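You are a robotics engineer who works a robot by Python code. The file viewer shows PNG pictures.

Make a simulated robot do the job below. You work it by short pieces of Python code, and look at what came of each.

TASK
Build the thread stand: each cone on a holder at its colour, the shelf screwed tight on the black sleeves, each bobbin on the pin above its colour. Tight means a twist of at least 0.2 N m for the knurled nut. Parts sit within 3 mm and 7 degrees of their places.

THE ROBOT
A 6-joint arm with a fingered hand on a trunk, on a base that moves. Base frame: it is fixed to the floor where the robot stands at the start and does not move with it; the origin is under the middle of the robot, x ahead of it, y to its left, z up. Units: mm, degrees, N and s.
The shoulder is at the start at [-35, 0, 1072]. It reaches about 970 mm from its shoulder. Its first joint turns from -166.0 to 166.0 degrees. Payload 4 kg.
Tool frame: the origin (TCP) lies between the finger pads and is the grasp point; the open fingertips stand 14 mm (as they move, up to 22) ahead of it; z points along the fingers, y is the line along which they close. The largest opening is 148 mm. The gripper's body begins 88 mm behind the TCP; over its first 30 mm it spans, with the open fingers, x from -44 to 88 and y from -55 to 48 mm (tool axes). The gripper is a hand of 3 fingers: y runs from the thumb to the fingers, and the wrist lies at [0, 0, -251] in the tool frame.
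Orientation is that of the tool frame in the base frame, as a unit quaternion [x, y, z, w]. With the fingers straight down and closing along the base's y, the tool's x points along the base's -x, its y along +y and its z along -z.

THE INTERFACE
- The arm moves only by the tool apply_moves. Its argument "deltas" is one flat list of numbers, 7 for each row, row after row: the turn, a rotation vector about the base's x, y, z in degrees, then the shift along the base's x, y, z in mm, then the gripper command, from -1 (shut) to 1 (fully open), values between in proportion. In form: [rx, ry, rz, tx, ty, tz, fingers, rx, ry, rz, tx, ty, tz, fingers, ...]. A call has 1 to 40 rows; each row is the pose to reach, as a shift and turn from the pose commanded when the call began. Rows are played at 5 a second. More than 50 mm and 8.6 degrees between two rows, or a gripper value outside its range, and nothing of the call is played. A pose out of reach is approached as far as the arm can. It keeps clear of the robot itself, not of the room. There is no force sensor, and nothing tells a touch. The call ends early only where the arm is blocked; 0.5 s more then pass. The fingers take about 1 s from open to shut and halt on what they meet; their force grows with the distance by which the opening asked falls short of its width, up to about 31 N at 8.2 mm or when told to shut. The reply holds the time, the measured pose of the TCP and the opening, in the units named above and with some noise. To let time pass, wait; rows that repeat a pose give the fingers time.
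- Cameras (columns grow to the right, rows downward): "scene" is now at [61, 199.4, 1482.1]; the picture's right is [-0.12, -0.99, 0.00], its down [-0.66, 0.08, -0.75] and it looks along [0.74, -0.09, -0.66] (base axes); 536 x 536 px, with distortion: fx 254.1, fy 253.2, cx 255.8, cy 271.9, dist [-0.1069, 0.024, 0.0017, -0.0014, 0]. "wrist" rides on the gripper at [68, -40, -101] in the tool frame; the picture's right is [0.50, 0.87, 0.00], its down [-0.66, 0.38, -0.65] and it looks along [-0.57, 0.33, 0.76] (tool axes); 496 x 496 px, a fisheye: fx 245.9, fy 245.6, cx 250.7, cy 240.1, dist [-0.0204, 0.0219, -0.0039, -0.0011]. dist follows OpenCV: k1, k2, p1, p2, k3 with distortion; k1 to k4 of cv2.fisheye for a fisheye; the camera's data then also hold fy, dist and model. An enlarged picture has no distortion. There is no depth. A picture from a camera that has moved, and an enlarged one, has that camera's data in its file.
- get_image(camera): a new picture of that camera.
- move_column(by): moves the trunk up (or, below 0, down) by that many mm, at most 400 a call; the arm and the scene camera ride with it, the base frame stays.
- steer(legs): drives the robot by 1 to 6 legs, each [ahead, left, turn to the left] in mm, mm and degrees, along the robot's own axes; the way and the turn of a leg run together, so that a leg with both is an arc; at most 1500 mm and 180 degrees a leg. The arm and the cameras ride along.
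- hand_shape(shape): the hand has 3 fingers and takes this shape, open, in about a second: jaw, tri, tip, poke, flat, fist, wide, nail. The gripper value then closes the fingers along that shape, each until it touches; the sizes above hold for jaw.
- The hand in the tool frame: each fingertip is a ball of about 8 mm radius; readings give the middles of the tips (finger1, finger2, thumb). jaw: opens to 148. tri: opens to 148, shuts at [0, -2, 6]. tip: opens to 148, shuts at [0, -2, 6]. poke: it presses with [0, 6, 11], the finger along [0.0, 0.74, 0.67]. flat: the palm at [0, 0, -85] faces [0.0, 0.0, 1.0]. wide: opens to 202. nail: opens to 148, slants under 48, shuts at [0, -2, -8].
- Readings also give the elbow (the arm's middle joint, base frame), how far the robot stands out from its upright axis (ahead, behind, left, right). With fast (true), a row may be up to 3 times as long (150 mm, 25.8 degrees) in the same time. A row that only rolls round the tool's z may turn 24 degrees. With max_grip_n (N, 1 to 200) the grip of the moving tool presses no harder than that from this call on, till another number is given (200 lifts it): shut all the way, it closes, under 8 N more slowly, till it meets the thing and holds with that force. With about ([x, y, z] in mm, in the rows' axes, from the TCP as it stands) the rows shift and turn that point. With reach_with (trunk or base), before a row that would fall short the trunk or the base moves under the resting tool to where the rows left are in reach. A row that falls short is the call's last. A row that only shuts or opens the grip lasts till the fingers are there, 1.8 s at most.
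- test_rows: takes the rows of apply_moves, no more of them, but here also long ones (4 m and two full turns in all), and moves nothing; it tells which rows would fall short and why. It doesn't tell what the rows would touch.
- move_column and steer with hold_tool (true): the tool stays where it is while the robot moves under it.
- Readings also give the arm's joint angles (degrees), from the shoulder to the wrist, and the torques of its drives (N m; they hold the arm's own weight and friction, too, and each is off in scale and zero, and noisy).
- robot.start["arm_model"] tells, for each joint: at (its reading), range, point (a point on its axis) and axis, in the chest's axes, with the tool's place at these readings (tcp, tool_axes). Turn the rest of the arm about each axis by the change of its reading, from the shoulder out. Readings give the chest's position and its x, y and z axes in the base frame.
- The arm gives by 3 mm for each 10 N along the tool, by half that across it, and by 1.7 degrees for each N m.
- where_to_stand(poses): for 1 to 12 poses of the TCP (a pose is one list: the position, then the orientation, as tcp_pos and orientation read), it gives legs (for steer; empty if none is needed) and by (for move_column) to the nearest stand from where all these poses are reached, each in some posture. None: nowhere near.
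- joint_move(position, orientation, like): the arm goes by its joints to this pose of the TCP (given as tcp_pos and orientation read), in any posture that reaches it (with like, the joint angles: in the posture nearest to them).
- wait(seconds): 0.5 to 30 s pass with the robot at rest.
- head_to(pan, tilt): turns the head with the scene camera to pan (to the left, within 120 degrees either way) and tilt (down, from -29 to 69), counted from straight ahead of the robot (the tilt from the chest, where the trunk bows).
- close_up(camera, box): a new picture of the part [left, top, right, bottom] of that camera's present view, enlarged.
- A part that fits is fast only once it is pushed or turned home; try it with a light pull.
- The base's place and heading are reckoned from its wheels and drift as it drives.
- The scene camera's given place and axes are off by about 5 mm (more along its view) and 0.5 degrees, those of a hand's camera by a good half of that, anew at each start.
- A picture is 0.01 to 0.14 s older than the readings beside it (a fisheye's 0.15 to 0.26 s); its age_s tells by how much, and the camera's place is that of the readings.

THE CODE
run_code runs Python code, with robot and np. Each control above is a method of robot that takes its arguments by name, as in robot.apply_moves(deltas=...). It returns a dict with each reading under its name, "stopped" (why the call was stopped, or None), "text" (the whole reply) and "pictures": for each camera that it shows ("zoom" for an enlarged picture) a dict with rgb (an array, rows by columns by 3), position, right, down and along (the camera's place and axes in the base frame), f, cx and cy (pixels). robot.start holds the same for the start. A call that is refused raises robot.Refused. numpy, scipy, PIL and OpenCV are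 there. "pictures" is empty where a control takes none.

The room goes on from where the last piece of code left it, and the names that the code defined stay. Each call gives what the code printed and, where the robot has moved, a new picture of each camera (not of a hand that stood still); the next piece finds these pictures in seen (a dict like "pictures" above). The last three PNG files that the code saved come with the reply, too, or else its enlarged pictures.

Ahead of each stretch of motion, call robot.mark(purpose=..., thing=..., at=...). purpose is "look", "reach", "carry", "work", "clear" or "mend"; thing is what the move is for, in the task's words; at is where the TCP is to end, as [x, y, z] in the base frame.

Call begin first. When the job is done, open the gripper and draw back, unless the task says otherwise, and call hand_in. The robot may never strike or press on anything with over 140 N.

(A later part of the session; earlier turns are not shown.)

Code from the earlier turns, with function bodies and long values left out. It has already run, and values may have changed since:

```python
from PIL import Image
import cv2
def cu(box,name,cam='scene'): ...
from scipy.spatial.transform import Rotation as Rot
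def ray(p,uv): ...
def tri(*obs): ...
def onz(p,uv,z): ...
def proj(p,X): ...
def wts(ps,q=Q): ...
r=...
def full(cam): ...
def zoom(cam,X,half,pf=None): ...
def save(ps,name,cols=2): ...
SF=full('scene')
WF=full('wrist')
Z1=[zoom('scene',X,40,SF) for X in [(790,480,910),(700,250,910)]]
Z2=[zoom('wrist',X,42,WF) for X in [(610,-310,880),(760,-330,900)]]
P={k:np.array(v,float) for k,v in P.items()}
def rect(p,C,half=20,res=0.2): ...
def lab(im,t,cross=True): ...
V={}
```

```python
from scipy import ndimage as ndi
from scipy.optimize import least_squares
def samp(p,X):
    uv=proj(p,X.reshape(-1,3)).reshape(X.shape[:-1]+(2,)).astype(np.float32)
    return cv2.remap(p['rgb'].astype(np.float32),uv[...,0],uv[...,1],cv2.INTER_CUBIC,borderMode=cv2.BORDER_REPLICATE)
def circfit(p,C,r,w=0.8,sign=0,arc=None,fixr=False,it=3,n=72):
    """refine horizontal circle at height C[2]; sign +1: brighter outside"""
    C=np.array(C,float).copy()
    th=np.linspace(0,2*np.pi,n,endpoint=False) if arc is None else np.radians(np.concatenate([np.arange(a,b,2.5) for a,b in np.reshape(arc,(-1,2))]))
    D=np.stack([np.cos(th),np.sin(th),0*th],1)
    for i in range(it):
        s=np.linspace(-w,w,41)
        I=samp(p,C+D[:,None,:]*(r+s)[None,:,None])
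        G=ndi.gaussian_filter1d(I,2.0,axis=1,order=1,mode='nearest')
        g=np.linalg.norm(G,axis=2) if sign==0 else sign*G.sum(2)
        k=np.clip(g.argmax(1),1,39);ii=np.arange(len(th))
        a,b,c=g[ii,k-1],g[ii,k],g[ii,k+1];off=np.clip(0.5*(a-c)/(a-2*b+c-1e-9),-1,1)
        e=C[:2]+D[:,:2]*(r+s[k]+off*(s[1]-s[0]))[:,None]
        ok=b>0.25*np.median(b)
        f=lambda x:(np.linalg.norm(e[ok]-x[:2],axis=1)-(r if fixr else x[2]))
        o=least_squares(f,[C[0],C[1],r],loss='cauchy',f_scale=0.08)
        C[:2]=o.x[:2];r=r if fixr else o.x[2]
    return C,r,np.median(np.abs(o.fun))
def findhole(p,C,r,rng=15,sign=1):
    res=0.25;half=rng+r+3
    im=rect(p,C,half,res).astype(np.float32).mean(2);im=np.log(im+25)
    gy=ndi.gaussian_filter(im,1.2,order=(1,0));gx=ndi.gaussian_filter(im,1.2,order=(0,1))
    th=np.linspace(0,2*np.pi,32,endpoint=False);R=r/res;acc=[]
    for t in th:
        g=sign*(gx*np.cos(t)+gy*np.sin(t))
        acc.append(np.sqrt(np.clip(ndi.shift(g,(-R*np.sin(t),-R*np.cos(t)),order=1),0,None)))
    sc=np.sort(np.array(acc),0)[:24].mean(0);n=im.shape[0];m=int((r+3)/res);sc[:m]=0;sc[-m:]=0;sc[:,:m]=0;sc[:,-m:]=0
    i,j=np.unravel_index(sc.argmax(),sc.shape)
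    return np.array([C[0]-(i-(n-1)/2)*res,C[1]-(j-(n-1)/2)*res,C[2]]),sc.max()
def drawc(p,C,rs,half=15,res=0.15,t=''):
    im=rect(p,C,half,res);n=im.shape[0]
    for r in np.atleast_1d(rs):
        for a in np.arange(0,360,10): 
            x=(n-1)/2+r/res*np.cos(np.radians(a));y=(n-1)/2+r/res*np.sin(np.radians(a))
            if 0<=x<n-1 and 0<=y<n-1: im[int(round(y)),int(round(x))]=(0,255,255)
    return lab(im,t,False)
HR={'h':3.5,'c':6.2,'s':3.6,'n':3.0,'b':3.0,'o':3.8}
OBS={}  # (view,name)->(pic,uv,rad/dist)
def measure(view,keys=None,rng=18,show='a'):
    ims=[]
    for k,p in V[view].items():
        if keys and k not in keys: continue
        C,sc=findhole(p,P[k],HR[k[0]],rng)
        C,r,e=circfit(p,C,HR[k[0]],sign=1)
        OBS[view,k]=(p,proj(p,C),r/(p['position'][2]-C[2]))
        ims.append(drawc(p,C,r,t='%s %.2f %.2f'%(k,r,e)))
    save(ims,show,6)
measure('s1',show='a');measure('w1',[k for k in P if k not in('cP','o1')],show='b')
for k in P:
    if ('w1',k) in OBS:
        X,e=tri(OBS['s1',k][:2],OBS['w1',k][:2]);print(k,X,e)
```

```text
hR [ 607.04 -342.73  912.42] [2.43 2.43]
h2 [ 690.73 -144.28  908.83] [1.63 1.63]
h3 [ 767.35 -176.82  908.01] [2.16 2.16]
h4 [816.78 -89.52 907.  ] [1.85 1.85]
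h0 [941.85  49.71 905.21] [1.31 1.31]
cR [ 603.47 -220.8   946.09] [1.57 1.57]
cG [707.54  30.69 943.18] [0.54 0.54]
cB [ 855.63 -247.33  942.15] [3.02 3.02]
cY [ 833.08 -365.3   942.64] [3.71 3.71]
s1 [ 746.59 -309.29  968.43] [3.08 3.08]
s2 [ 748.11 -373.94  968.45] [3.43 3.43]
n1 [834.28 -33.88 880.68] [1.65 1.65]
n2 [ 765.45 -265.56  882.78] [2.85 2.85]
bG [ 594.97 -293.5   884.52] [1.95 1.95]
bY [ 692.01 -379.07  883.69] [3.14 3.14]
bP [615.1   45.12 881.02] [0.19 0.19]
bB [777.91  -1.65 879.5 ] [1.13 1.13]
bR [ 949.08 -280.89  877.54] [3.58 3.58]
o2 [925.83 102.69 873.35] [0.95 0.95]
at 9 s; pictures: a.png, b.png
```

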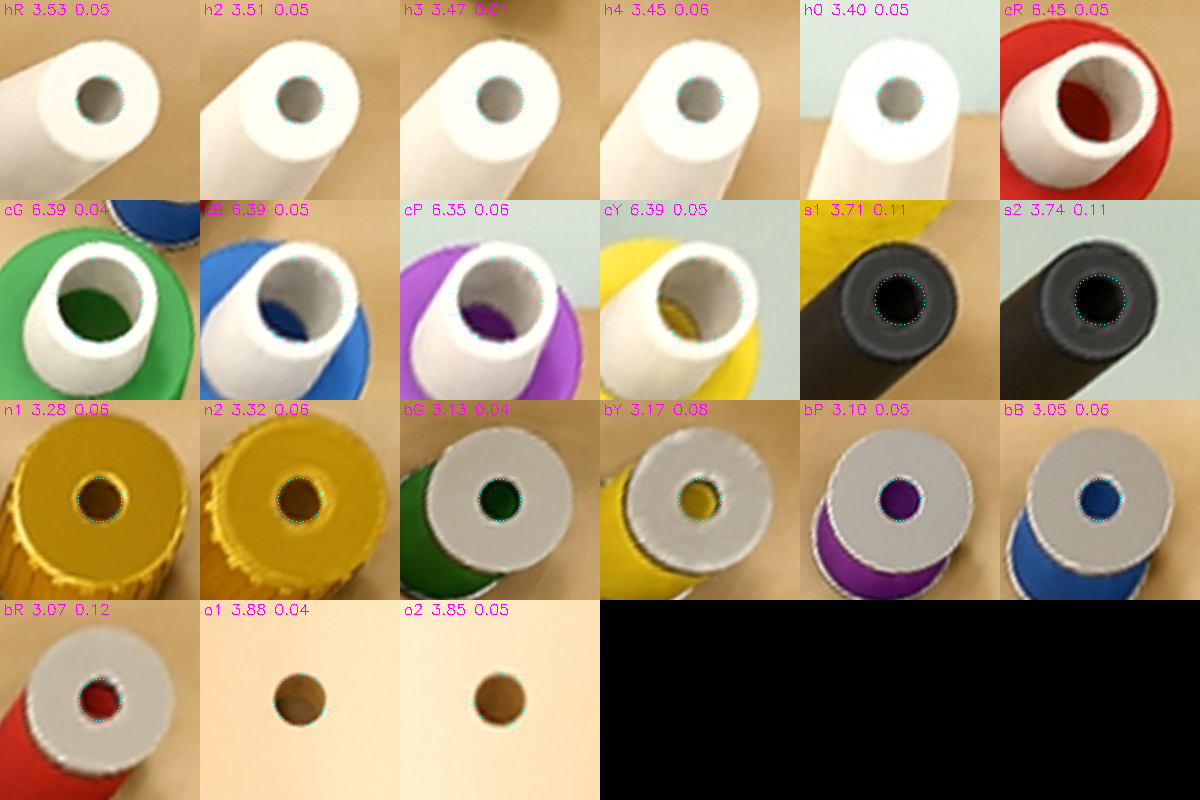

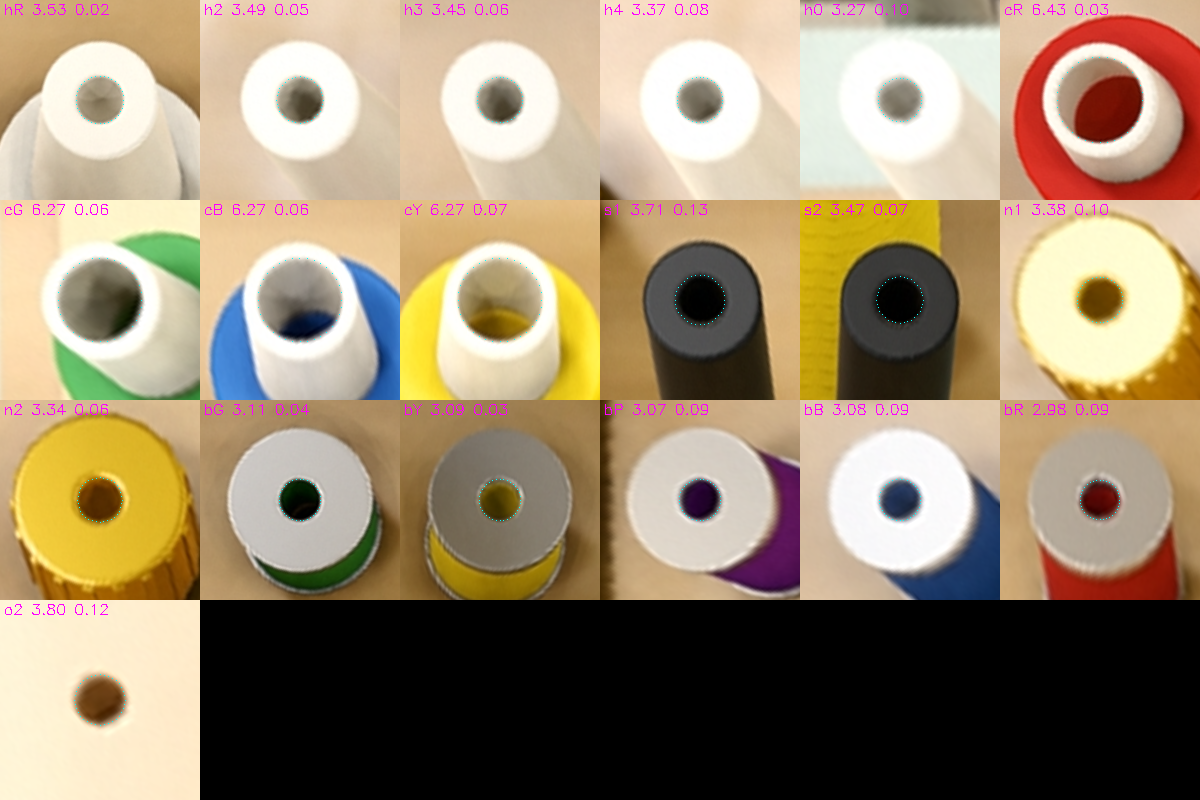

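```python
def corr(p,x):
    """camera corrected by x: 3 shift (camera axes, mm), 3 turn (camera axes, deg)"""
    Rm=np.stack([p['right'],p['down'],p['along']],1)
    u,_,vt=np.linalg.svd(Rm);Rm=u@vt
    q=dict(p);q['position']=p['position']+Rm@x[:3]
    R2=Rm@Rot.from_rotvec(np.radians(x[3:6])).as_matrix()
    q['right'],q['down'],q['along']=R2.T
    return q
def cls(k): return k[0]
def ba1():
    names=list(P);cl=sorted({cls(k) for k in names})
    x0=np.concatenate([np.zeros(12),np.concatenate([P[k][:2] for k in names]),[np.mean([P[k][2] for k in names if cls(k)==c]) for c in cl]])
    def un(x):
        zz=dict(zip(cl,x[12+2*len(names):]))
        return x[:6],x[6:12],{k:np.array([x[12+2*i],x[13+2*i],zz[cls(k)]]) for i,k in enumerate(names)}
    def f(x):
        s,w,X=un(x);r=[s[:3]/4,s[3:]/0.4,w[:3]/2,w[3:]/0.25]
        for (v,k),(p,uv,_) in OBS.items():
            r.append((proj(corr(p,s if v[0]=='s' else w),X[k])-uv)/0.5)
        return np.concatenate(r)
    o=least_squares(f,x0);print(o.cost,np.abs(o.fun[12:]).max())
    return un(o.x)
CS,CW,X1=ba1();print(CS,CW)
for k in X1: print(k,X1[k])
za,zb=corr(Z1[0],CS),corr(Z1[1],CS)
def vert(p,uv0,uv1,z0):
    B=onz(p,uv0,z0);o,d=ray(p,uv1);t=((B-o)[:2]@d[:2])/(d[:2]@d[:2]);return B,(o+t*d)
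for z0 in (870,876):
  for n,p,a,b in [('postL',za,(207,298),(74,145)),('r',za,(308,313),(247,234)),('y',za,(427,331),(374,253)),('b',zb,(157,298),(123,215)),('p',zb,(290,318),(265,235)),('postR',zb,(407,335),(377,177))]:
    print(n,*vert(p,a,b,z0))
print('shelf len',np.linalg.norm(X1['o1']-X1['o2']))
```

```text
4.708961077401476 0.6633114913382769
[-2.07 -0.76  2.71 -0.16  0.06  0.39] [-0.04 -0.24 -0.84 -0.1  -0.09 -0.41]
hR [ 608.65 -344.07  905.4 ]
h2 [ 691.37 -143.44  905.4 ]
h3 [ 767.74 -176.24  905.4 ]
h4 [816.5  -88.85 905.4 ]
h0 [939.84  49.73 905.4 ]
cR [ 604.28 -220.24  941.25]
cG [707.39  31.82 941.25]
cB [ 854.61 -246.81  941.25]
cP [ 906.69 -116.22  941.25]
cY [ 832.45 -365.02  941.25]
s1 [ 746.98 -309.19  965.68]
s2 [ 748.54 -374.21  965.68]
n1 [833.87 -33.27 879.33]
n2 [ 766.35 -265.49  879.33]
bG [ 596.37 -294.14  877.53]
bY [ 694.09 -380.64  877.53]
bP [615.51  46.68 877.53]
bB [777.92  -0.8  877.53]
bR [ 947.22 -280.35  877.53]
o1 [570.07  93.62 873.33]
o2 [924.23 102.68 873.33]
postL [811.09 531.95 870.  ] [810.93 532.2  993.47]
r [791.13 481.8  870.  ] [791.15 481.77 938.48]
y [767.74 423.51 870.  ] [767.56 423.88 938.75]
b [721.03 307.94 870.  ] [721.2  307.28 939.15]
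p [697.67 249.57 870.  ] [697.68 249.49 940.38]
postR [677.71 198.89 870.  ] [677.71 199.1  996.32]
postL [806.48 528.92 876.  ] [806.32 529.16 998.35]
r [786.7  479.23 876.  ] [786.72 479.2  943.86]
y [763.52 421.46 876.  ] [763.34 421.83 944.13]
b [717.23 306.94 876.  ] [717.4  306.28 944.53]
p [694.08 249.1  876.  ] [694.09 249.02 945.74]
postR [674.31 198.88 876.  ] [ 674.31  199.09 1001.18]
shelf len 354.2748238521253
at 9 s; pictures: none, as the robot has not moved
```

```python
robot.mark(purpose="reach",thing="holder",at=[608,-344,901])
r=robot.move_column(by=22);print(r['text'])
r=robot.steer(legs=[[-1,27,0]]);print(r['text'])
LAST=r
def tool(r=None):
    r=r or LAST
    return np.array(r['tcp_pos'],float),Rot.from_quat(r['orientation'])
def camtool(r,p):
    t,R=tool(r);return R.inv().apply(p['position']-t),R.inv().apply(p['along']),R.inv().apply(p['right'])
WF2=full('wrist');SF2=full('scene')
print(*camtool(r,WF2))
print(*camtool(robot.start,robot.start['pictures']['wrist']))
```

```text
time: 10.0
tcp_pos: [529.6, -315.0, 1192.6]
orientation: [-0.002, 1.0, -0.001, 0.002]
width: 147.9
shape: jaw
fingertips: [[70.6, 41.0, 6.1], [-70.4, 40.7, 5.4], [-0.1, -81.4, 6.0]]
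joint angles: [51.2, 4.4, 0.0, 104.7, 3.5, 68.3, -142.4]
joint torques: [0.53, -10.5, -0.11, -7.48, -0.01, -0.13, 0.09]
elbow: [322.8, -49.3, 1533.5]
trunk travel left (down, up): [-316.0, 1.0]
robot x, y, heading: [260.4, 0.6, 0.4]
stands out: [349.0, 260.0, 346.0, 407.0]
chest position: [220.8, -0.2, 1170.6]
chest axes: [[0.9977, 0.0045, -0.0683], [-0.0046, 1.0, -0.0001], [0.0683, 0.0004, 0.9977]]
head pan, tilt: [-12.0, 58.1]
time: 11.3
tcp_pos: [529.1, -287.2, 1193.4]
orientation: [-0.001, 1.0, 0.0, 0.001]
width: 147.9
shape: jaw
fingertips: [[70.6, 41.0, 6.1], [-70.4, 40.7, 5.4], [-0.1, -81.4, 6.0]]
joint angles: [51.2, 4.5, 0.0, 104.5, 3.5, 68.4, -142.3]
joint torques: [1.12, -11.81, -0.06, -7.37, -0.05, -0.16, 0.1]
elbow: [323.5, -26.4, 1535.3]
trunk travel left (down, up): [-315.0, 1.0]
robot x, y, heading: [257.8, 25.6, 0.7]
stands out: [352.0, 260.0, 347.0, 407.0]
chest position: [223.0, 28.0, 1169.9]
chest axes: [[0.9975, 0.0044, -0.0699], [-0.0044, 1.0, -0.0006], [0.0699, 0.0009, 0.9976]]
head pan, tilt: [-12.0, 58.1]
[  65.78  -40.57 -100.93] [-0.57  0.33  0.76] [0.5  0.86 0.  ]
[  70.29  -40.15 -102.34] [-0.57  0.32  0.76] [0.5  0.87 0.  ]
at 11 s; pictures: scene, wrist
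```

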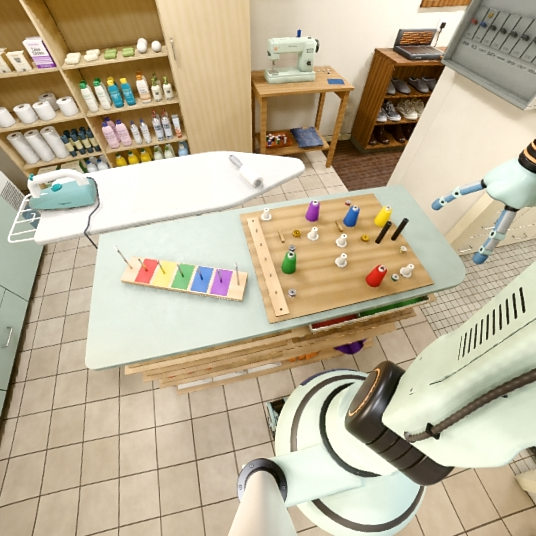

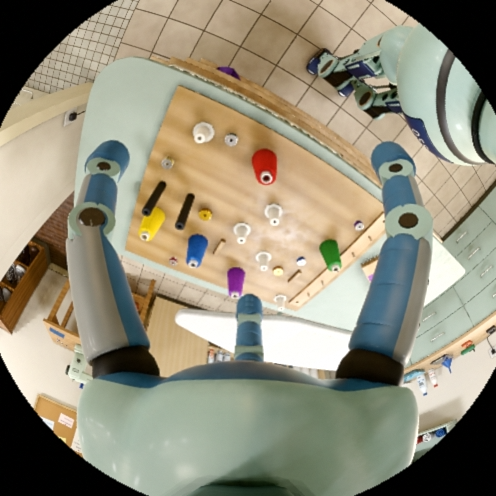

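```python
print(LAST['pictures'].keys())
if 'wrist' in LAST['pictures']: print(*camtool(LAST,LAST['pictures']['wrist']))
print('seen',seen['wrist']['position'],WF2['position'],seen['scene']['position'],SF2['position'])
for i in range(3):
    r=robot.wait(seconds=0.5);p=full('wrist');s=full('scene')
    print(r['time'],r['tcp_pos'],r['orientation'],r['robot x, y, heading'],r['chest position'],p['position'],p['along'].tolist(),s['position'],camtool(r,p)[0])
LAST=r
```

```text
dict_keys([])
seen [ 463.2 -327.9 1294.2] [ 463.2 -327.9 1294.2] [ 296.2  223.6 1554.4] [ 296.2  223.6 1554.4]
11.8 [529.2, -287.7, 1193.2] [-0.001, 1.0, 0.0, 0.001] [257.8, 25.7, 0.7] [223.0, 27.5, 1169.9] [ 463.3 -328.4 1294. ] [0.567, 0.3291, -0.7552] [ 296.3  222.9 1554.5] [  65.78  -40.57 -100.93]
12.3 [528.7, -287.9, 1193.1] [-0.001, 1.0, 0.0, 0.001] [257.8, 25.7, 0.7] [222.8, 26.2, 1169.1] [ 462.7 -328.7 1293.7] [0.5662, 0.33, -0.7554] [ 296.3  222.8 1554.5] [  65.88  -40.67 -100.73]
12.8 [528.7, -287.9, 1193.1] [-0.001, 1.0, 0.0, 0.001] [257.8, 25.7, 0.7] [222.8, 26.2, 1169.1] [ 462.7 -328.8 1293.8] [0.5662, 0.3299, -0.7554] [ 296.3  222.8 1554.5] [  65.88  -40.77 -100.83]
at 13 s; pictures: scene, wrist
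```

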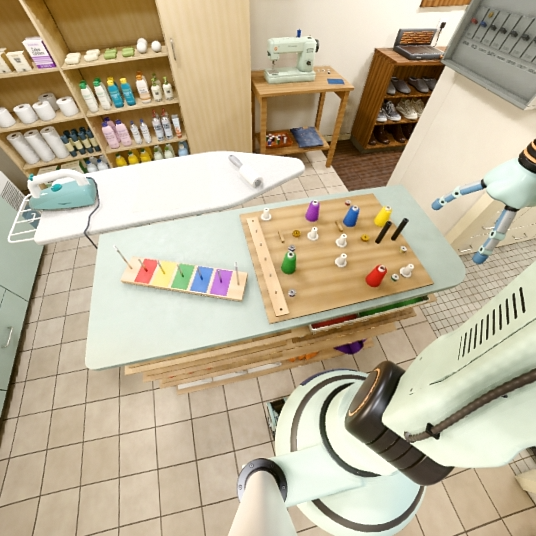

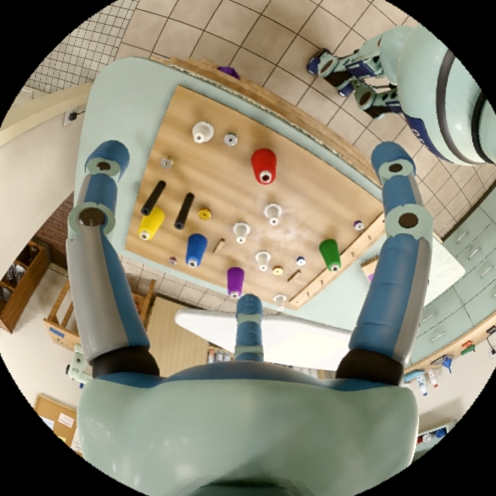

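```python
P.update(X1)
RD={'w1':dict(tcp_pos=[531.0,-314.8,1169.6],orientation=[-0.001,1.0,-0.001,0.001])}
def look(view,keys,cam='wrist',half=None,rng=8,show=None,c=None):
    pf=full(cam);V[view]={};RD[view]={k:v for k,v in LAST.items() if k not in('pictures','text')};RD[view]['full']=pf
    n=pf['rgb'].shape[0]
    for k in keys:
        d=P[k]-pf['position']
        if d@pf['along']<20: continue
        u,v=proj(pf,P[k])
        if not(15<u<n-15 and 15<v<n-15): continue
        h=half or int(np.clip(pf['f']*26/np.linalg.norm(d),30,70))
        V[view][k]=zoom(cam,P[k],h,pf)
    if show: measure(view,rng=rng,show=show)
look('s2',list(P),'scene',show='a')
look('w2',[k for k in P if k not in('o1',)],show='b')
SF2=RD['s2']['full']
Z3=[zoom('scene',X,40,SF2) for X in [(790,480,925),(740,364,925),(700,250,925)]]
save(Z3,'c',3)
```

```text
at 13 s; pictures: a.png, b.png, c.png
```

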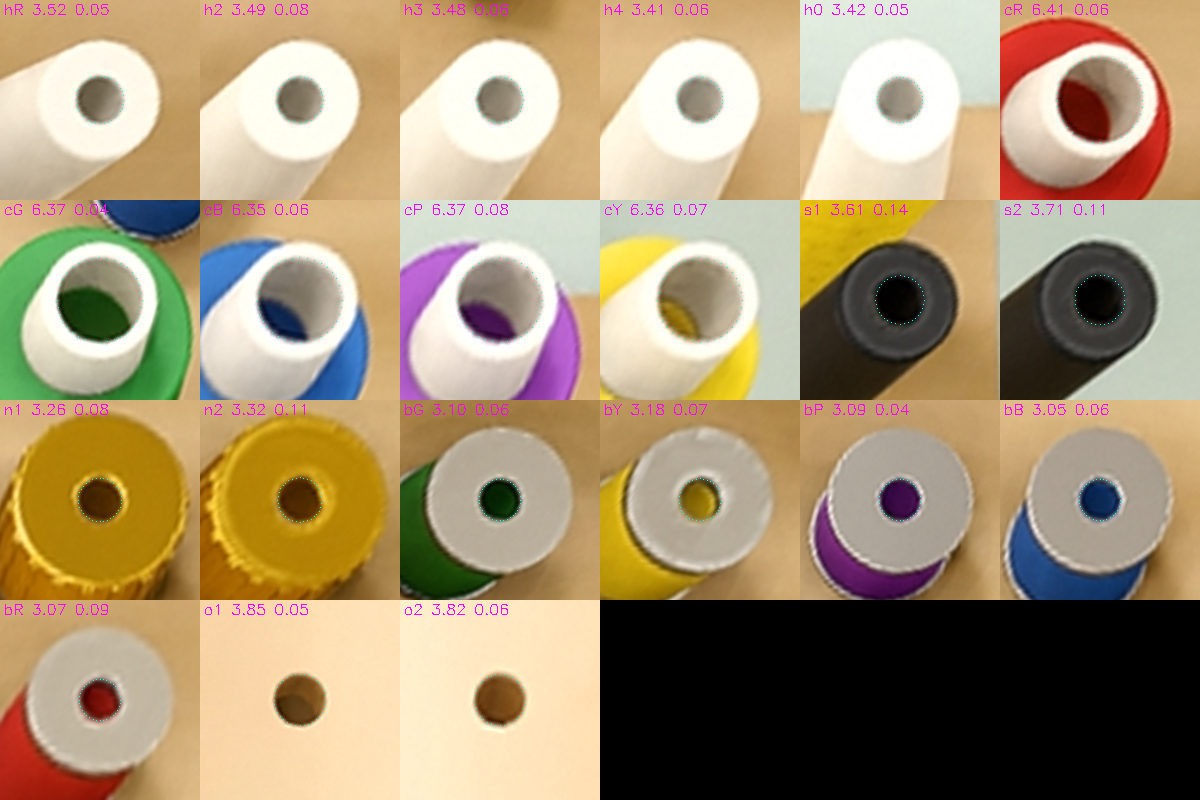

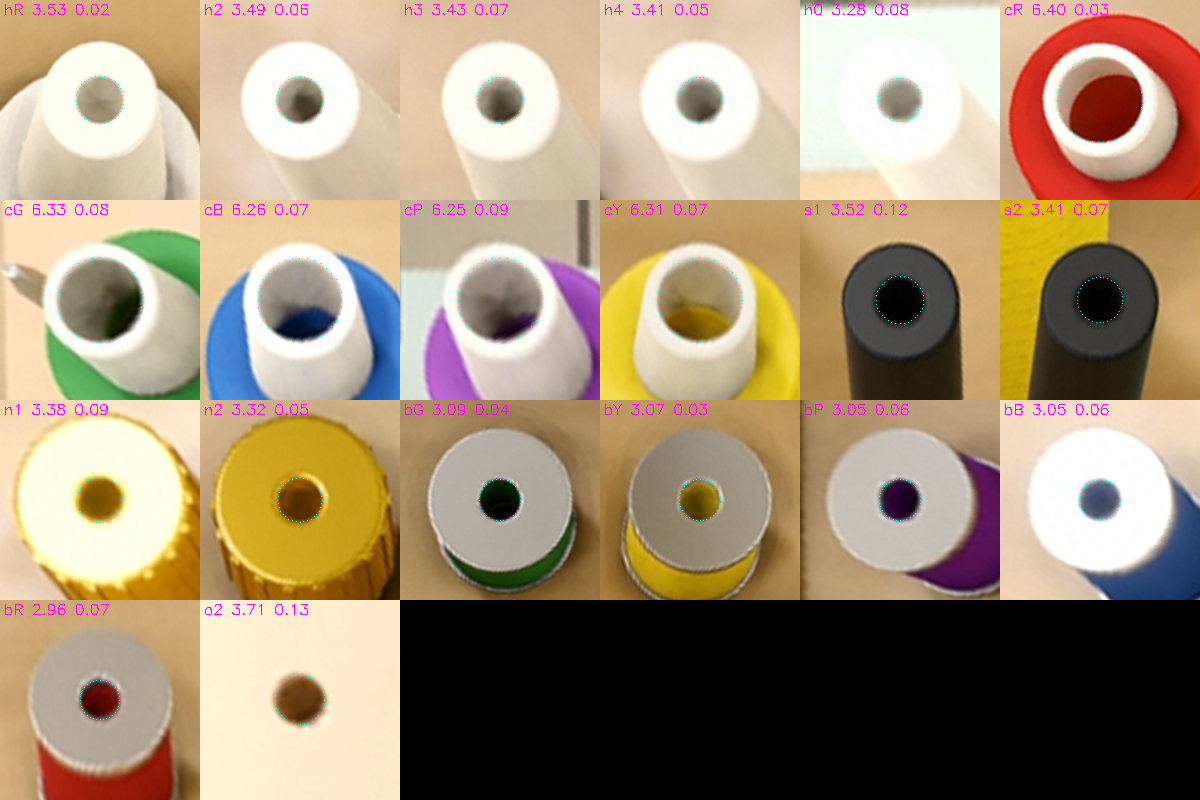

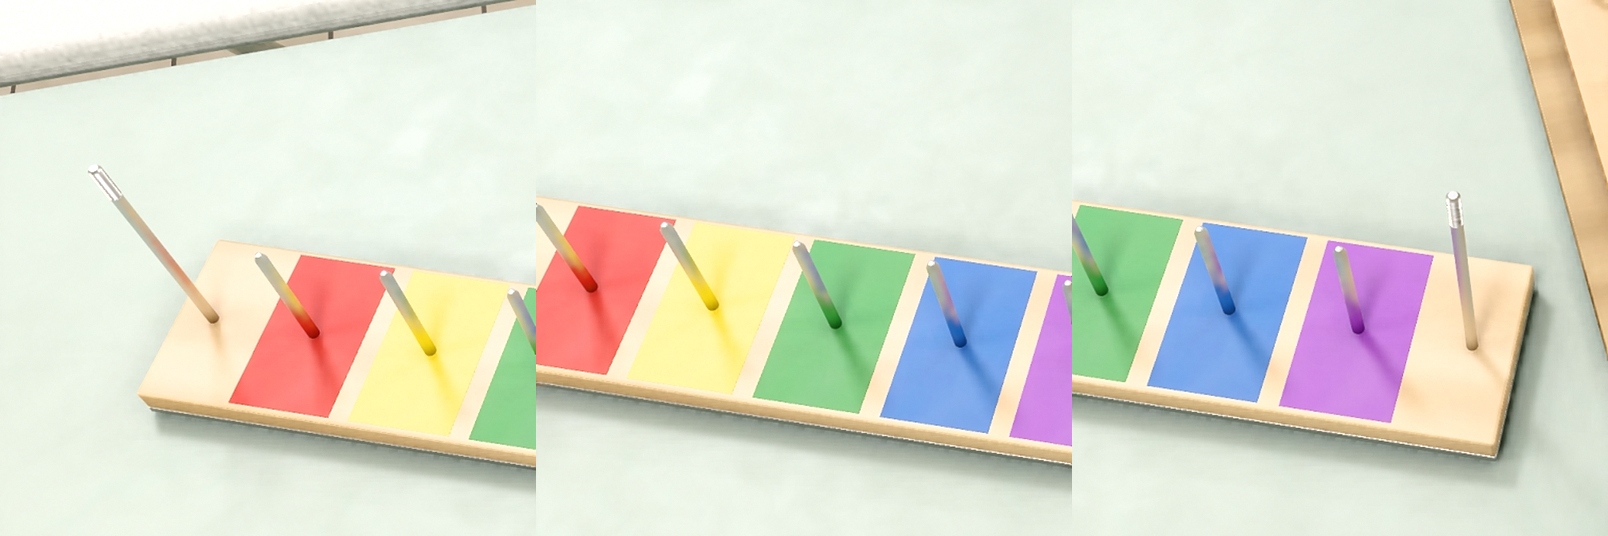

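```python
from scipy.spatial.transform import Slerp
R0=Rot.from_quat([0,1,0,0])
def RY(psi): return Rot.from_euler('z',psi,degrees=True)*R0
CMD=[tool()[0],tool()[1],1.0]
def gw(w): return float(np.clip(w/74.0-1,-1,1))
def yawof(R):
    x=R.apply([-1,0,0]);return np.degrees(np.arctan2(x[1],x[0]))
def path(wps,v=45,ease=True,rmax=8.0,blend=25,gspan=(0,1),start=None):
    """wps: list of points; returns sampled points along a corner-rounded polyline"""
    pts=[np.array(start if start is not None else CMD[0],float)]+[np.array(w,float) for w in wps]
    dense=[pts[0]]
    for i in range(1,len(pts)-1):
        a,b,c=pts[i-1],pts[i],pts[i+1];l1=np.linalg.norm(b-a);l2=np.linalg.norm(c-b)
        bl=blend[i-1] if hasattr(blend,'__len__') else blend
        d1=min(bl,l1*0.5);d2=min(bl,l2*0.5)
        p1=b+(a-b)/max(l1,1e-9)*d1;p2=b+(c-b)/max(l2,1e-9)*d2
        for t in np.linspace(0,1,12): dense.append((1-t)**2*p1+2*t*(1-t)*b+t*t*p2)
    dense.append(pts[-1]);dense=np.array(dense)
    s=np.concatenate([[0],np.cumsum(np.linalg.norm(np.diff(dense,axis=0),axis=1)+1e-9)])
    return dense,s
def plan(wps,R=None,g=None,v=45,blend=25,rspan=(0,1),gspan=(0,1),v0=None,v1=None,nmin=1):
    dense,s=path(wps,blend=blend);L=s[-1]
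    R=CMD[1] if R is None else R;g=CMD[2] if g is None else g
    rv=(R*CMD[1].inv()).as_rotvec(degrees=True);ang=np.linalg.norm(rv)
    v0=v0 or min(v,14);v1=v1 or min(v,10)
    if ang>1e-6 and L>1: v=min(v,max(7.8*L*(rspan[1]-rspan[0])/ang,0.01))
    ss=np.linspace(0,L,400);acc=14.0
    vel=np.minimum(v,np.minimum(np.sqrt(v0**2*0.5+2*acc*ss),np.sqrt(v1**2*0.5+2*acc*0.7*(L-ss))))
    T=np.concatenate([[0],np.cumsum(np.diff(ss)/(0.5*(vel[1:]+vel[:-1])))])
    n=max(nmin,int(np.ceil(T[-1]-1e-6)),int(np.ceil(ang/7.9)),1)
    sk=np.interp(np.linspace(0,T[-1],n+1)[1:],T,ss)
    rows=[]
    for i,x in enumerate(sk):
        pt=np.array([np.interp(x,s,dense[:,j]) for j in range(3)]);fr=x/L if L>1 else (i+1)/n
        fr_r=np.clip((fr-rspan[0])/(rspan[1]-rspan[0]),0,1);fr_g=np.clip((fr-gspan[0])/(gspan[1]-gspan[0]),0,1)
        rows.append(np.concatenate([rv*fr_r,pt-CMD[0],[CMD[2]+(g-CMD[2])*fr_g]]))
    return np.array(rows)
LOG=[]
def play(rows,quiet=False,**kw):
    global LAST
    rows=np.array(rows,float)
    r=robot.apply_moves(deltas=[float(x) for x in rows.ravel()],**kw);LAST=r
    e=rows[-1];CMD[0]=CMD[0]+e[3:6];CMD[1]=Rot.from_rotvec(e[:3],degrees=True)*CMD[1];CMD[2]=e[6]
    t,R=tool(r)
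    if r['stopped']:
        print('STOPPED',r['stopped']);CMD[0]=t;CMD[1]=R
    LOG.append(({k:v for k,v in r.items() if k not in('pictures','text')},CMD[0].copy(),CMD[1]))
    if not quiet: print('t',r['time'],'rows',len(rows),'tcp',t,'err',t-CMD[0],'rot err',(R*CMD[1].inv()).as_rotvec(degrees=True),'w',r['width'],'J',r['joint angles'],'tq',r['joint torques'])
    return r
def go(wps,R=None,g=None,hold=0,opts={},quiet=False,**kw):
    rows=plan(wps,R,g,**kw)
    if hold: rows=np.vstack([rows]+[rows[-1:]]*hold)
    return play(rows,quiet=quiet,**opts)
robot.mark(purpose="reach",thing="holder",at=[608,-344,903])
h=P['hR']
r=go([[h[0],h[1],1010],[h[0],h[1],950]],RY(0),gw(50),hold=1)
print(r['text'])
look('w3',[k for k in P],show='a')
print(*camtool(LAST,RD['w3']['full']))
save([zoom('scene',CMD[0]+[0,0,40],45)],'b')
```

```text
t 15.2 rows 10 tcp [ 610.1 -344.9  949.7] err [ 1.45 -0.83 -0.3 ] rot err [ 0.   -0.11  0.11] w 48.7 J [46.7, 35.5, 0.0, 101.3, 4.7, 40.5, -140.1] tq [1.74, -19.5, -0.12, -5.8, 0.03, -0.11, 0.08]
time: 15.2
tcp_pos: [610.1, -344.9, 949.7]
orientation: [-0.001, 1.0, 0.0, 0.001]
width: 48.7
shape: jaw
fingertips: [[25.7, 14.6, 4.6], [-25.9, 14.4, 4.9], [-0.5, -31.8, 6.2]]
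joint angles: [46.7, 35.5, 0.0, 101.3, 4.7, 40.5, -140.1]
joint torques: [1.74, -19.5, -0.12, -5.8, 0.03, -0.11, 0.08]
elbow: [443.7, -152.7, 1438.2]
joints allow a turn about the tool's z of: [310.0, -30.0]
trunk travel left (down, up): [-315.0, 1.0]
robot x, y, heading: [257.8, 25.7, 0.7]
stands out: [414.0, 260.0, 346.0, 445.0]
chest position: [222.8, 26.2, 1169.1]
chest axes: [[0.9975, 0.0044, -0.0699], [-0.0044, 1.0, 0.0], [0.0699, 0.0003, 0.9976]]
head pan, tilt: [-12.0, 58.1]
[  68.87  -38.86 -102.84] [-0.57  0.33  0.76] [0.5  0.87 0.  ]
at 15 s; pictures: scene, wrist, a.png, b.png
```

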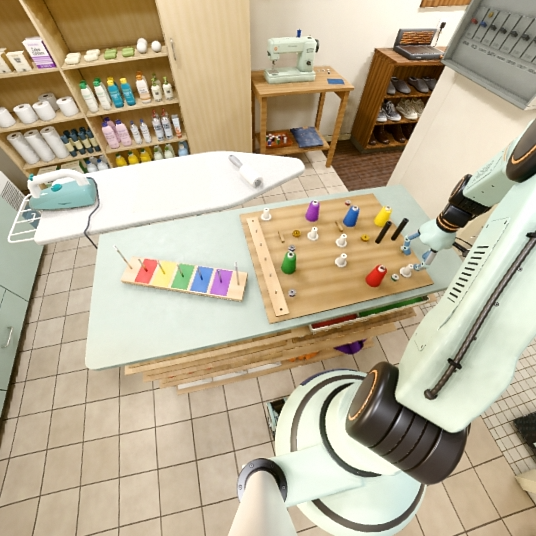

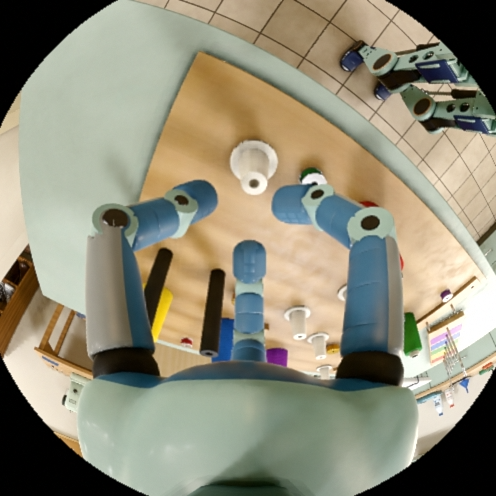

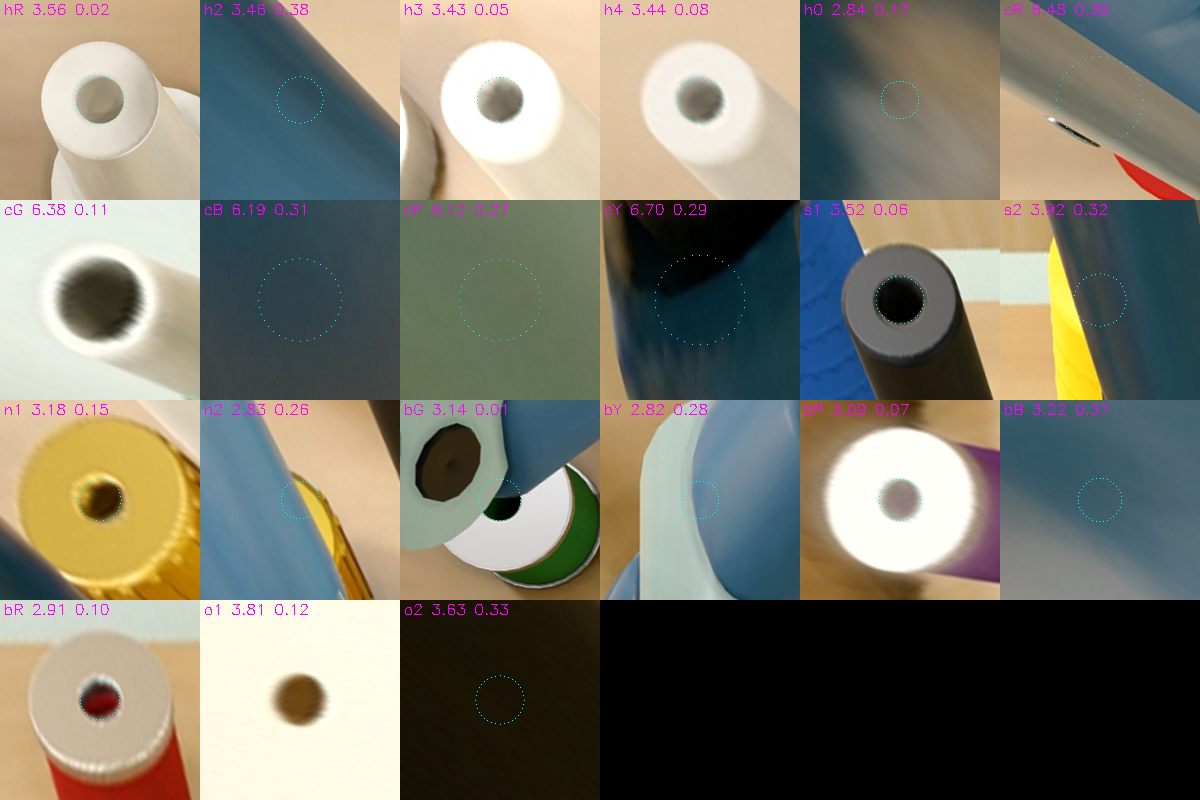

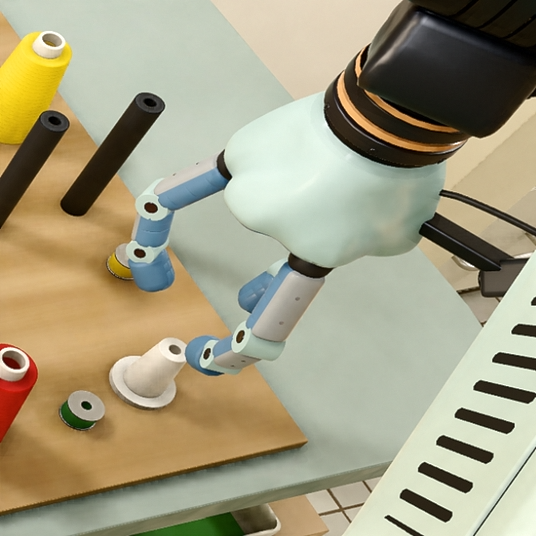

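```python
def drop(view,keep=None,rm=None):
    for (v,k) in list(OBS):
        if v==view and ((keep is not None and k not in keep) or (rm and k in rm)): del OBS[v,k]
drop('w3',keep=['hR','h3','h4','cG','s1','bG','bP','o1'])
def moved(p,x):
    q=dict(p);q['position']=p['position']+x[:3];R=Rot.from_rotvec(np.radians(x[3:6]))
    q['right'],q['down'],q['along']=R.apply([p['right'],p['down'],p['along']]);return q
def ba(views,sp=1.5,sr=0.1,loose=('s1','w1'),verbose=True):
    names=sorted({k for v,k in OBS if v in views});cl=sorted({cls(k) for k in names});nv=len(views);o0=12+6*nv
    x0=np.concatenate([np.zeros(o0),np.concatenate([P[k][:2] for k in names]),[np.mean([P[k][2] for k in names if cls(k)==c]) for c in cl]])
    def un(x):
        zz=dict(zip(cl,x[o0+2*len(names):]))
        return x[:6],x[6:12],{v:x[12+6*i:18+6*i] for i,v in enumerate(views)},{k:np.array([x[o0+2*i],x[o0+1+2*i],zz[cls(k)]]) for i,k in enumerate(names)}
    # observations as unit rays in camera axes
    ob={v:[(k,np.array([(uv[0]-p['cx'])/p['f'],(uv[1]-p['cy'])/p['f'],1.0])) for (vv,k),(p,uv,_) in OBS.items() if vv==v] for v in views}
    pv={v:next(p for (vv,k),(p,uv,_) in OBS.items() if vv==v) for v in views}
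    def f(x):
        s,w,d,X=un(x);r=[s[:3]/4,s[3:]/0.4,w[:3]/2,w[3:]/0.25]
        for v in views:
            r.append(d[v]/(np.array([4,4,sp,sr,sr,0.4]) if v in loose else np.array([sp]*3+[sr]*3)))
        for v in views:
            q=moved(corr(pv[v],s if v[0]=='s' else w),d[v]);M=np.array([q['right'],q['down'],q['along']])
            A=(np.array([X[k] for k,_ in ob[v]])-q['position'])@M.T;A/=np.linalg.norm(A,axis=1)[:,None]
            B=np.array([u for _,u in ob[v]]);B/=np.linalg.norm(B,axis=1)[:,None]
            r.append(((A-B)/2.5e-4).ravel())
        return np.concatenate(r)
    o=least_squares(f,x0,loss='soft_l1',f_scale=2,x_scale='jac');s,w,d,X=un(o.x)
    if verbose:
        print('cost',o.cost,'max',np.abs(o.fun[o0:]).max(),'rms',o.fun[o0:].std());print('scene',s,'wrist',w)
        for v in views: print(v,d[v],(camtool(RD[v],pv[v])[0] if v[0]=='w' else ''))
    return s,w,d,X
CS,CW,DV,X1=ba(['s1','w1','s2','w2','w3'])
for k in ('hR','cR','s1','bG','n1','o1','o2'):print(k,X1[k])
pf=corr(RD['w3']['full'],CW);t,R=tool()
for nm,uv,az,side in [('th knuckle',(114,218),270,1),('th distal',(181,200),270,1),('f1 knuckle',(370,222),30,-1),('f1 distal',(317,194),30,-1)]:
    o,d=ray(pf,uv);o=R.inv().apply(o-t);d=R.inv().apply(d);a=np.radians(az);er=np.array([np.cos(a),np.sin(a),0]);et=np.array([-np.sin(a),np.cos(a),0])*side
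    X=o+d*(9-o@et)/(d@et);print(nm,X@er,X[2])
```

```text
cost 12.545501294902182 max 1.7671371562114624 rms 0.26809443042349124
scene [ 0.16 -0.35  1.73 -0.14 -0.04  0.39] wrist [ 0.23  0.06 -0.36 -0.21 -0.12 -0.38]
s1 [ 0.22  0.18 -0.01  0.01  0.01 -0.03] 
w1 [-1.42 -0.26  0.07 -0.03  0.02  0.02] [  66.57  -39.77 -102.35]
s2 [ 0.13 -0.08 -0.17  0.    0.   -0.02] 
w2 [-0.55  0.48  0.26 -0.06 -0.03 -0.04] [  65.88  -40.77 -100.83]
w3 [ 0.59 -0.39 -0.15  0.06 -0.05  0.06] [  68.87  -38.86 -102.84]
hR [ 607.56 -343.74  906.56]
cR [ 603.28 -220.29  942.32]
s1 [ 745.89 -309.16  966.51]
bG [ 595.44 -293.95  878.58]
n1 [832.71 -33.59 880.5 ]
o1 [569.11  92.99 874.45]
o2 [923.37 102.3  874.45]
th knuckle 57.43705264793455 -43.03769570016235
th distal 38.10724196553001 -17.42714318157644
f1 knuckle 52.77607325991742 -41.42168335139224
f1 distal 39.12691821744692 -12.564828591117944
at 15 s; pictures: none, as the robot has not moved
```

```python
P.update(X1)
r=go([CMD[0]+[-2,0.5,-47.5]],g=gw(36),v=20,hold=1)
look('w4',['hR','h3','h4','cG','s1','bG','bP','o1','h2','n2','bY','s2','cR'],show='a')
print(*camtool(LAST,RD['w4']['full']))
r=play([[0,0,0,0,0,0,-1]],max_grip_n=15)
print(r['fingertips'])
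pf=full('wrist');G1=zoom('wrist',P['hR']-[0,0,15],60,pf);G1r=LAST
save([G1,zoom('scene',CMD[0]+[0,0,20],40)],'b')
```

```text
t 16.4 rows 4 tcp [ 607.9 -342.7  901. ] err [ 1.25  0.87 -1.5 ] rot err [ 0.   -0.11  0.11] w 36.1 J [46.5, 40.7, 0.0, 101.9, 5.3, 34.7, -140.7] tq [1.9, -20.33, -0.22, -5.27, 0.01, -0.11, 0.08]
[  67.38  -40.17 -101.53] [-0.56  0.33  0.76] [0.5  0.86 0.  ]
t 17.7 rows 1 tcp [ 607.9 -342.7  901.2] err [ 1.25  0.87 -1.3 ] rot err [ 0.   -0.11  0.11] w 16.2 J [46.5, 40.6, 0.0, 101.9, 5.3, 34.7, -140.7] tq [1.75, -19.34, -0.04, -5.34, 0.06, -0.11, 0.02]
[[15.3, 9.5, 5.7], [-13.8, 8.7, 4.8], [0.0, -14.1, 6.1]]
at 18 s; pictures: scene, wrist, a.png, b.png
```

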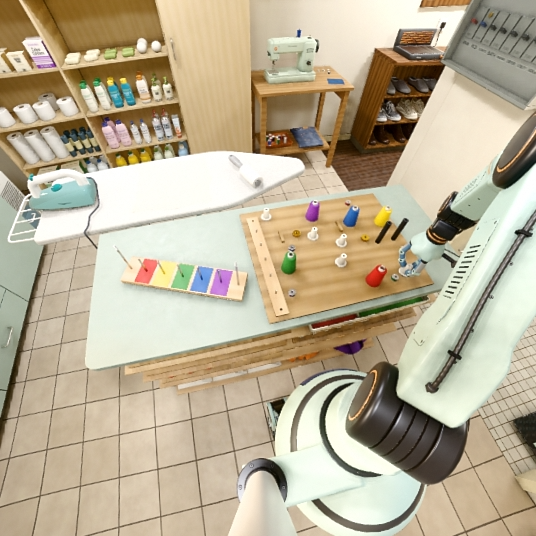

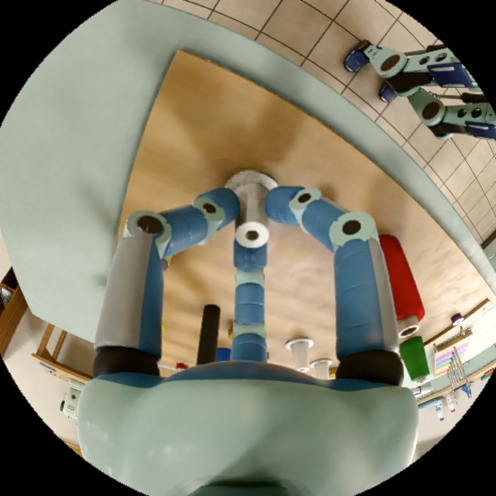

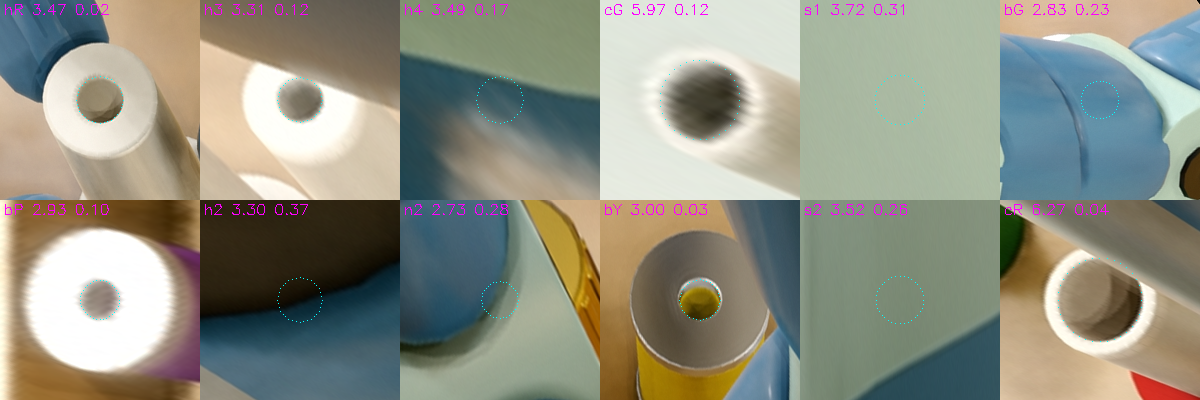

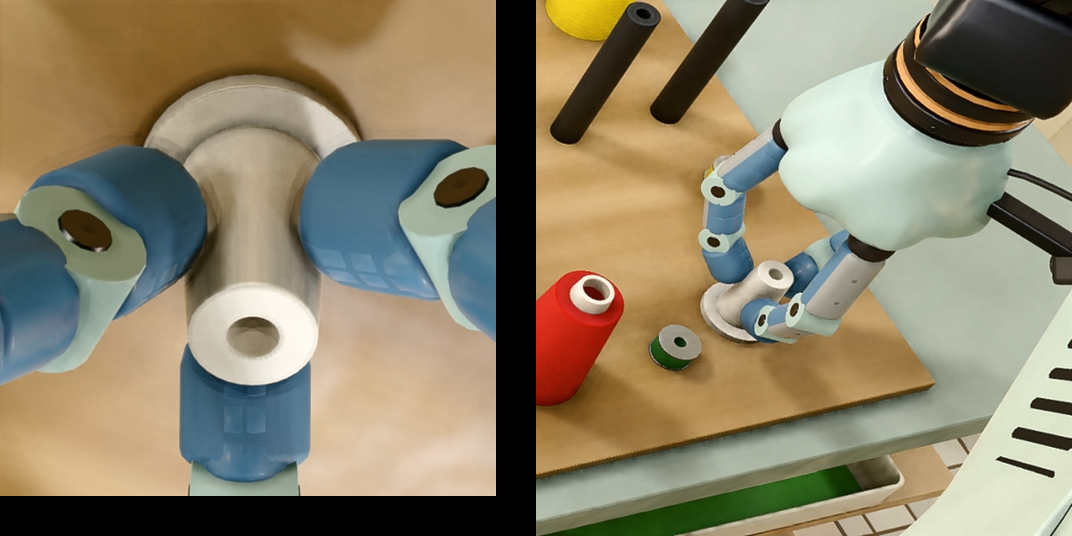

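```python
drop('w4',keep=['hR','h3','bP','bY','cR'])
CS,CW,DV,X1=ba(['s1','w1','s2','w2','w3','w4']);P.update(X1);print(P['hR'])
def cam(p,v=None):
    q=corr(p,CS if p['rgb'].shape[0]==536 else CW)
    return moved(q,DV[v]) if v in DV else q
for v in ('w1','w2','w3','w4'):
    p=cam(V[v]['hR'],v);C=P['hR']
    print(v,circfit(p,C,3.5,0.5),circfit(p,C,8.8,0.6))
p=cam(V['w3']['hR'],'w3')
ims=[]
for z in (867,871):
    C=P['hR'].copy();C[2]=z;ims.append(drawc(p,C,[11,17],25,0.1))
save(ims,'a')
for v in ('w1','w2','w3'):
    p=cam(V[v]['hR'],v);C=P['hR'].copy();C[2]=870
    print(v,circfit(p,C,17,1.5,arc=[100,300]))
```

```text
cost 206.1826386293235 max 49.090149771030006 rms 3.1192912825655
scene [ 0.54 -0.13  0.77 -0.07 -0.15  0.38] wrist [ 0.19  0.09 -0.11 -0.3  -0.22 -0.38]
s1 [ 0.16  0.13 -0.05  0.01  0.   -0.02] 
w1 [-1.21 -0.21  0.02 -0.05  0.04  0.07] [  66.57  -39.77 -102.35]
s2 [ 0.03 -0.11 -0.03  0.01  0.   -0.01] 
w2 [-0.46  0.61  0.16 -0.08 -0.02  0.02] [  65.88  -40.77 -100.83]
w3 [ 1.81 -0.79 -0.53  0.07  0.    0.18] [  68.87  -38.86 -102.84]
w4 [-1.04  0.29  0.43  0.03 -0.11 -0.19] [  67.38  -40.17 -101.53]
[ 609.18 -344.05  906.05]
w1 (array([ 608.8 , -343.98,  906.05]), np.float64(3.544872118898362), np.float64(0.028249247114503717)) (array([ 608.73, -344.02,  906.05]), np.float64(8.830391884393885), np.float64(0.05648628890238072))
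w2 (array([ 608.78, -343.96,  906.05]), np.float64(3.544609254561042), np.float64(0.03043843381904976)) (array([ 608.69, -343.99,  906.05]), np.float64(8.84680951410587), np.float64(0.043275393208294766))
w3 (array([ 609.12, -344.02,  906.05]), np.float64(3.5557210795501812), np.float64(0.0164077323754539)) (array([ 609.12, -343.99,  906.05]), np.float64(8.772066334534973), np.float64(0.02737333967044009))
w4 (array([ 609.97, -344.75,  906.05]), np.float64(3.4888724639145536), np.float64(0.18410483462844063)) (array([ 609.99, -345.06,  906.05]), np.float64(9.032212956738281), np.float64(0.06965942354003207))
w1 (array([ 609.61, -344.75,  870.  ]), np.float64(14.921862490210886), np.float64(0.4027418060687076))
w2 (array([ 611.65, -343.79,  870.  ]), np.float64(15.73533064766663), np.float64(0.3147171695593869))
w3 (array([ 608.65, -344.66,  870.  ]), np.float64(13.909643507132069), np.float64(0.13416181656184367))
at 18 s; pictures: a.png
```

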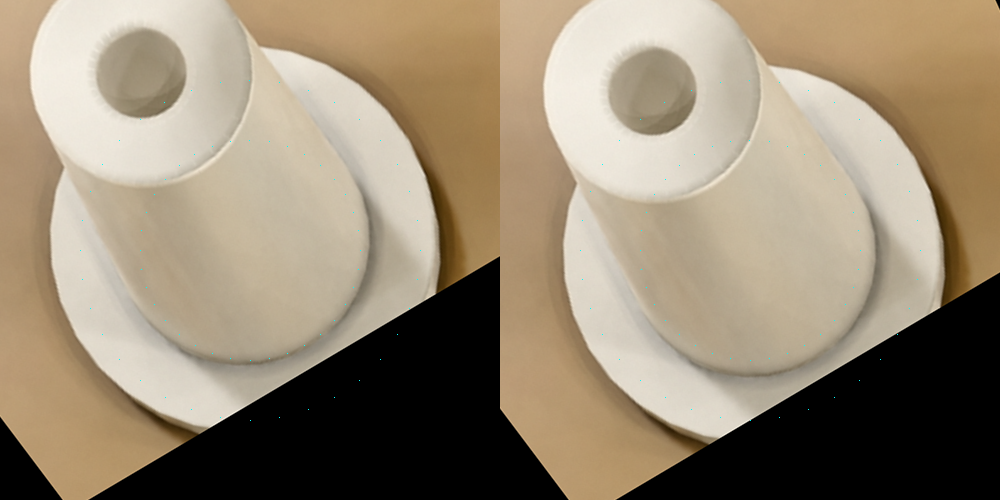

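```python
CS,CW,DV,X1=ba(['s1','w1','s2','w2','w3']);P.update(X1)
for (v,k),(p,uv,_) in OBS.items():
    if v=='w4':
        q=cam(p);o,d=ray(q,uv);e=(P[k]-o)-d*((P[k]-o)@d);print(k,e,np.linalg.norm(P[k]-o),onz(q,uv,P[k][2])-P[k],p['position'],p['age_s'])
for v in ('w1','w2','w3','w4'):
    p=cam(V[v]['hR'],v);C=P['hR']
    c,r,e=circfit(p,C,8.8,2.0);c,r,e=circfit(p,c,r,0.5);print(v,c,r,e,circfit(p,c,3.5,0.5))
p=cam(G1);c,r,e=circfit(p,C,8.8,2.0);c,r,e=circfit(p,c,r,0.5);print('G1',c,r,e,circfit(p,c,3.5,0.5),G1['position'])
for v in ('w1','w2','w3'):
    p=cam(V[v]['hR'],v);C=P['hR'].copy();C[2]=870.5
    print(v,circfit(p,C,19,1.,arc=[60,300] if v!='w3' else [60,150,220,330]),circfit(p,C,12.3,0.7,arc=[130,270]))
save([V['w4']['hR'],G1],'a')
```

```text
cost 12.54550128909312 max 1.767136012069015 rms 0.26809437968380384
scene [ 0.16 -0.35  1.73 -0.14 -0.04  0.39] wrist [ 0.23  0.06 -0.36 -0.21 -0.12 -0.38]
s1 [ 0.22  0.18 -0.01  0.01  0.01 -0.03] 
w1 [-1.42 -0.26  0.07 -0.03  0.02  0.02] [  66.57  -39.77 -102.35]
s2 [ 0.13 -0.08 -0.17  0.    0.   -0.02] 
w2 [-0.56  0.48  0.26 -0.06 -0.03 -0.04] [  65.88  -40.77 -100.83]
w3 [ 0.59 -0.39 -0.15  0.06 -0.05  0.06] [  68.87  -38.86 -102.84]
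hR [-1.87  2.12 -0.53] 123.79811601674956 [ 2.26 -1.92  0.  ] [ 540.4 -383.  1002.4] 0.235
h3 [0.2  0.32 1.15] 321.2306724558105 [-2.87 -2.75  0.  ] [ 540.4 -383.  1002.4] 0.235
bP [-0.2   0.45  1.42] 452.86466311987067 [-0.65 -5.31  0.  ] [ 540.4 -383.  1002.4] 0.235
bY [0.36 0.05 0.44] 196.92300828025134 [-0.9  -0.06  0.  ] [ 540.4 -383.  1002.4] 0.235
cR [-0.02  0.34  0.89] 184.60731794976707 [-0.89 -2.69  0.  ] [ 540.4 -383.  1002.4] 0.235
w1 [ 607.47 -343.84  906.56] 8.80687146003149 0.05176074485622095 (array([ 607.53, -343.81,  906.56]), np.float64(3.536417538399168), np.float64(0.031203275512414974))
w2 [ 607.43 -343.85  906.56] 8.83547078076563 0.04955956933233363 (array([ 607.52, -343.8 ,  906.56]), np.float64(3.544701952328281), np.float64(0.025942442762804774))
w3 [ 607.56 -343.7   906.56] 8.769346571414514 0.02721876627280384 (array([ 607.57, -343.72,  906.56]), np.float64(3.555041221062554), np.float64(0.015674415123255514))
w4 [ 609.84 -345.66  906.56] 8.647741182046868 0.01625983051864832 (array([ 609.81, -345.66,  906.56]), np.float64(3.493479155303321), np.float64(0.021426864305415627))
G1 [ 609.83 -341.86  906.56] 8.635043390716444 0.0180362625521564 (array([ 609.83, -341.84,  906.56]), np.float64(3.495743397345161), np.float64(0.016865973606652318)) [ 540.4 -383.  1002.6]
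w1 (array([ 607.62, -343.83,  870.5 ]), np.float64(18.90802971659342), np.float64(0.028379822691304568)) (array([ 607.49, -343.89,  870.5 ]), np.float64(12.287661479740994), np.float64(0.042882267521299866))
w2 (array([ 607.58, -343.83,  870.5 ]), np.float64(18.89315624450872), np.float64(0.03345051861321835)) (array([ 607.44, -343.91,  870.5 ]), np.float64(12.265170673983555), np.float64(0.04628357591183274))
w3 (array([ 607.6 , -343.72,  870.5 ]), np.float64(18.937780983163293), np.float64(0.029136107906682085)) (array([ 607.71, -343.61,  870.5 ]), np.float64(12.513021941598572), np.float64(0.05507454151426838))
at 18 s; pictures: a.png
```

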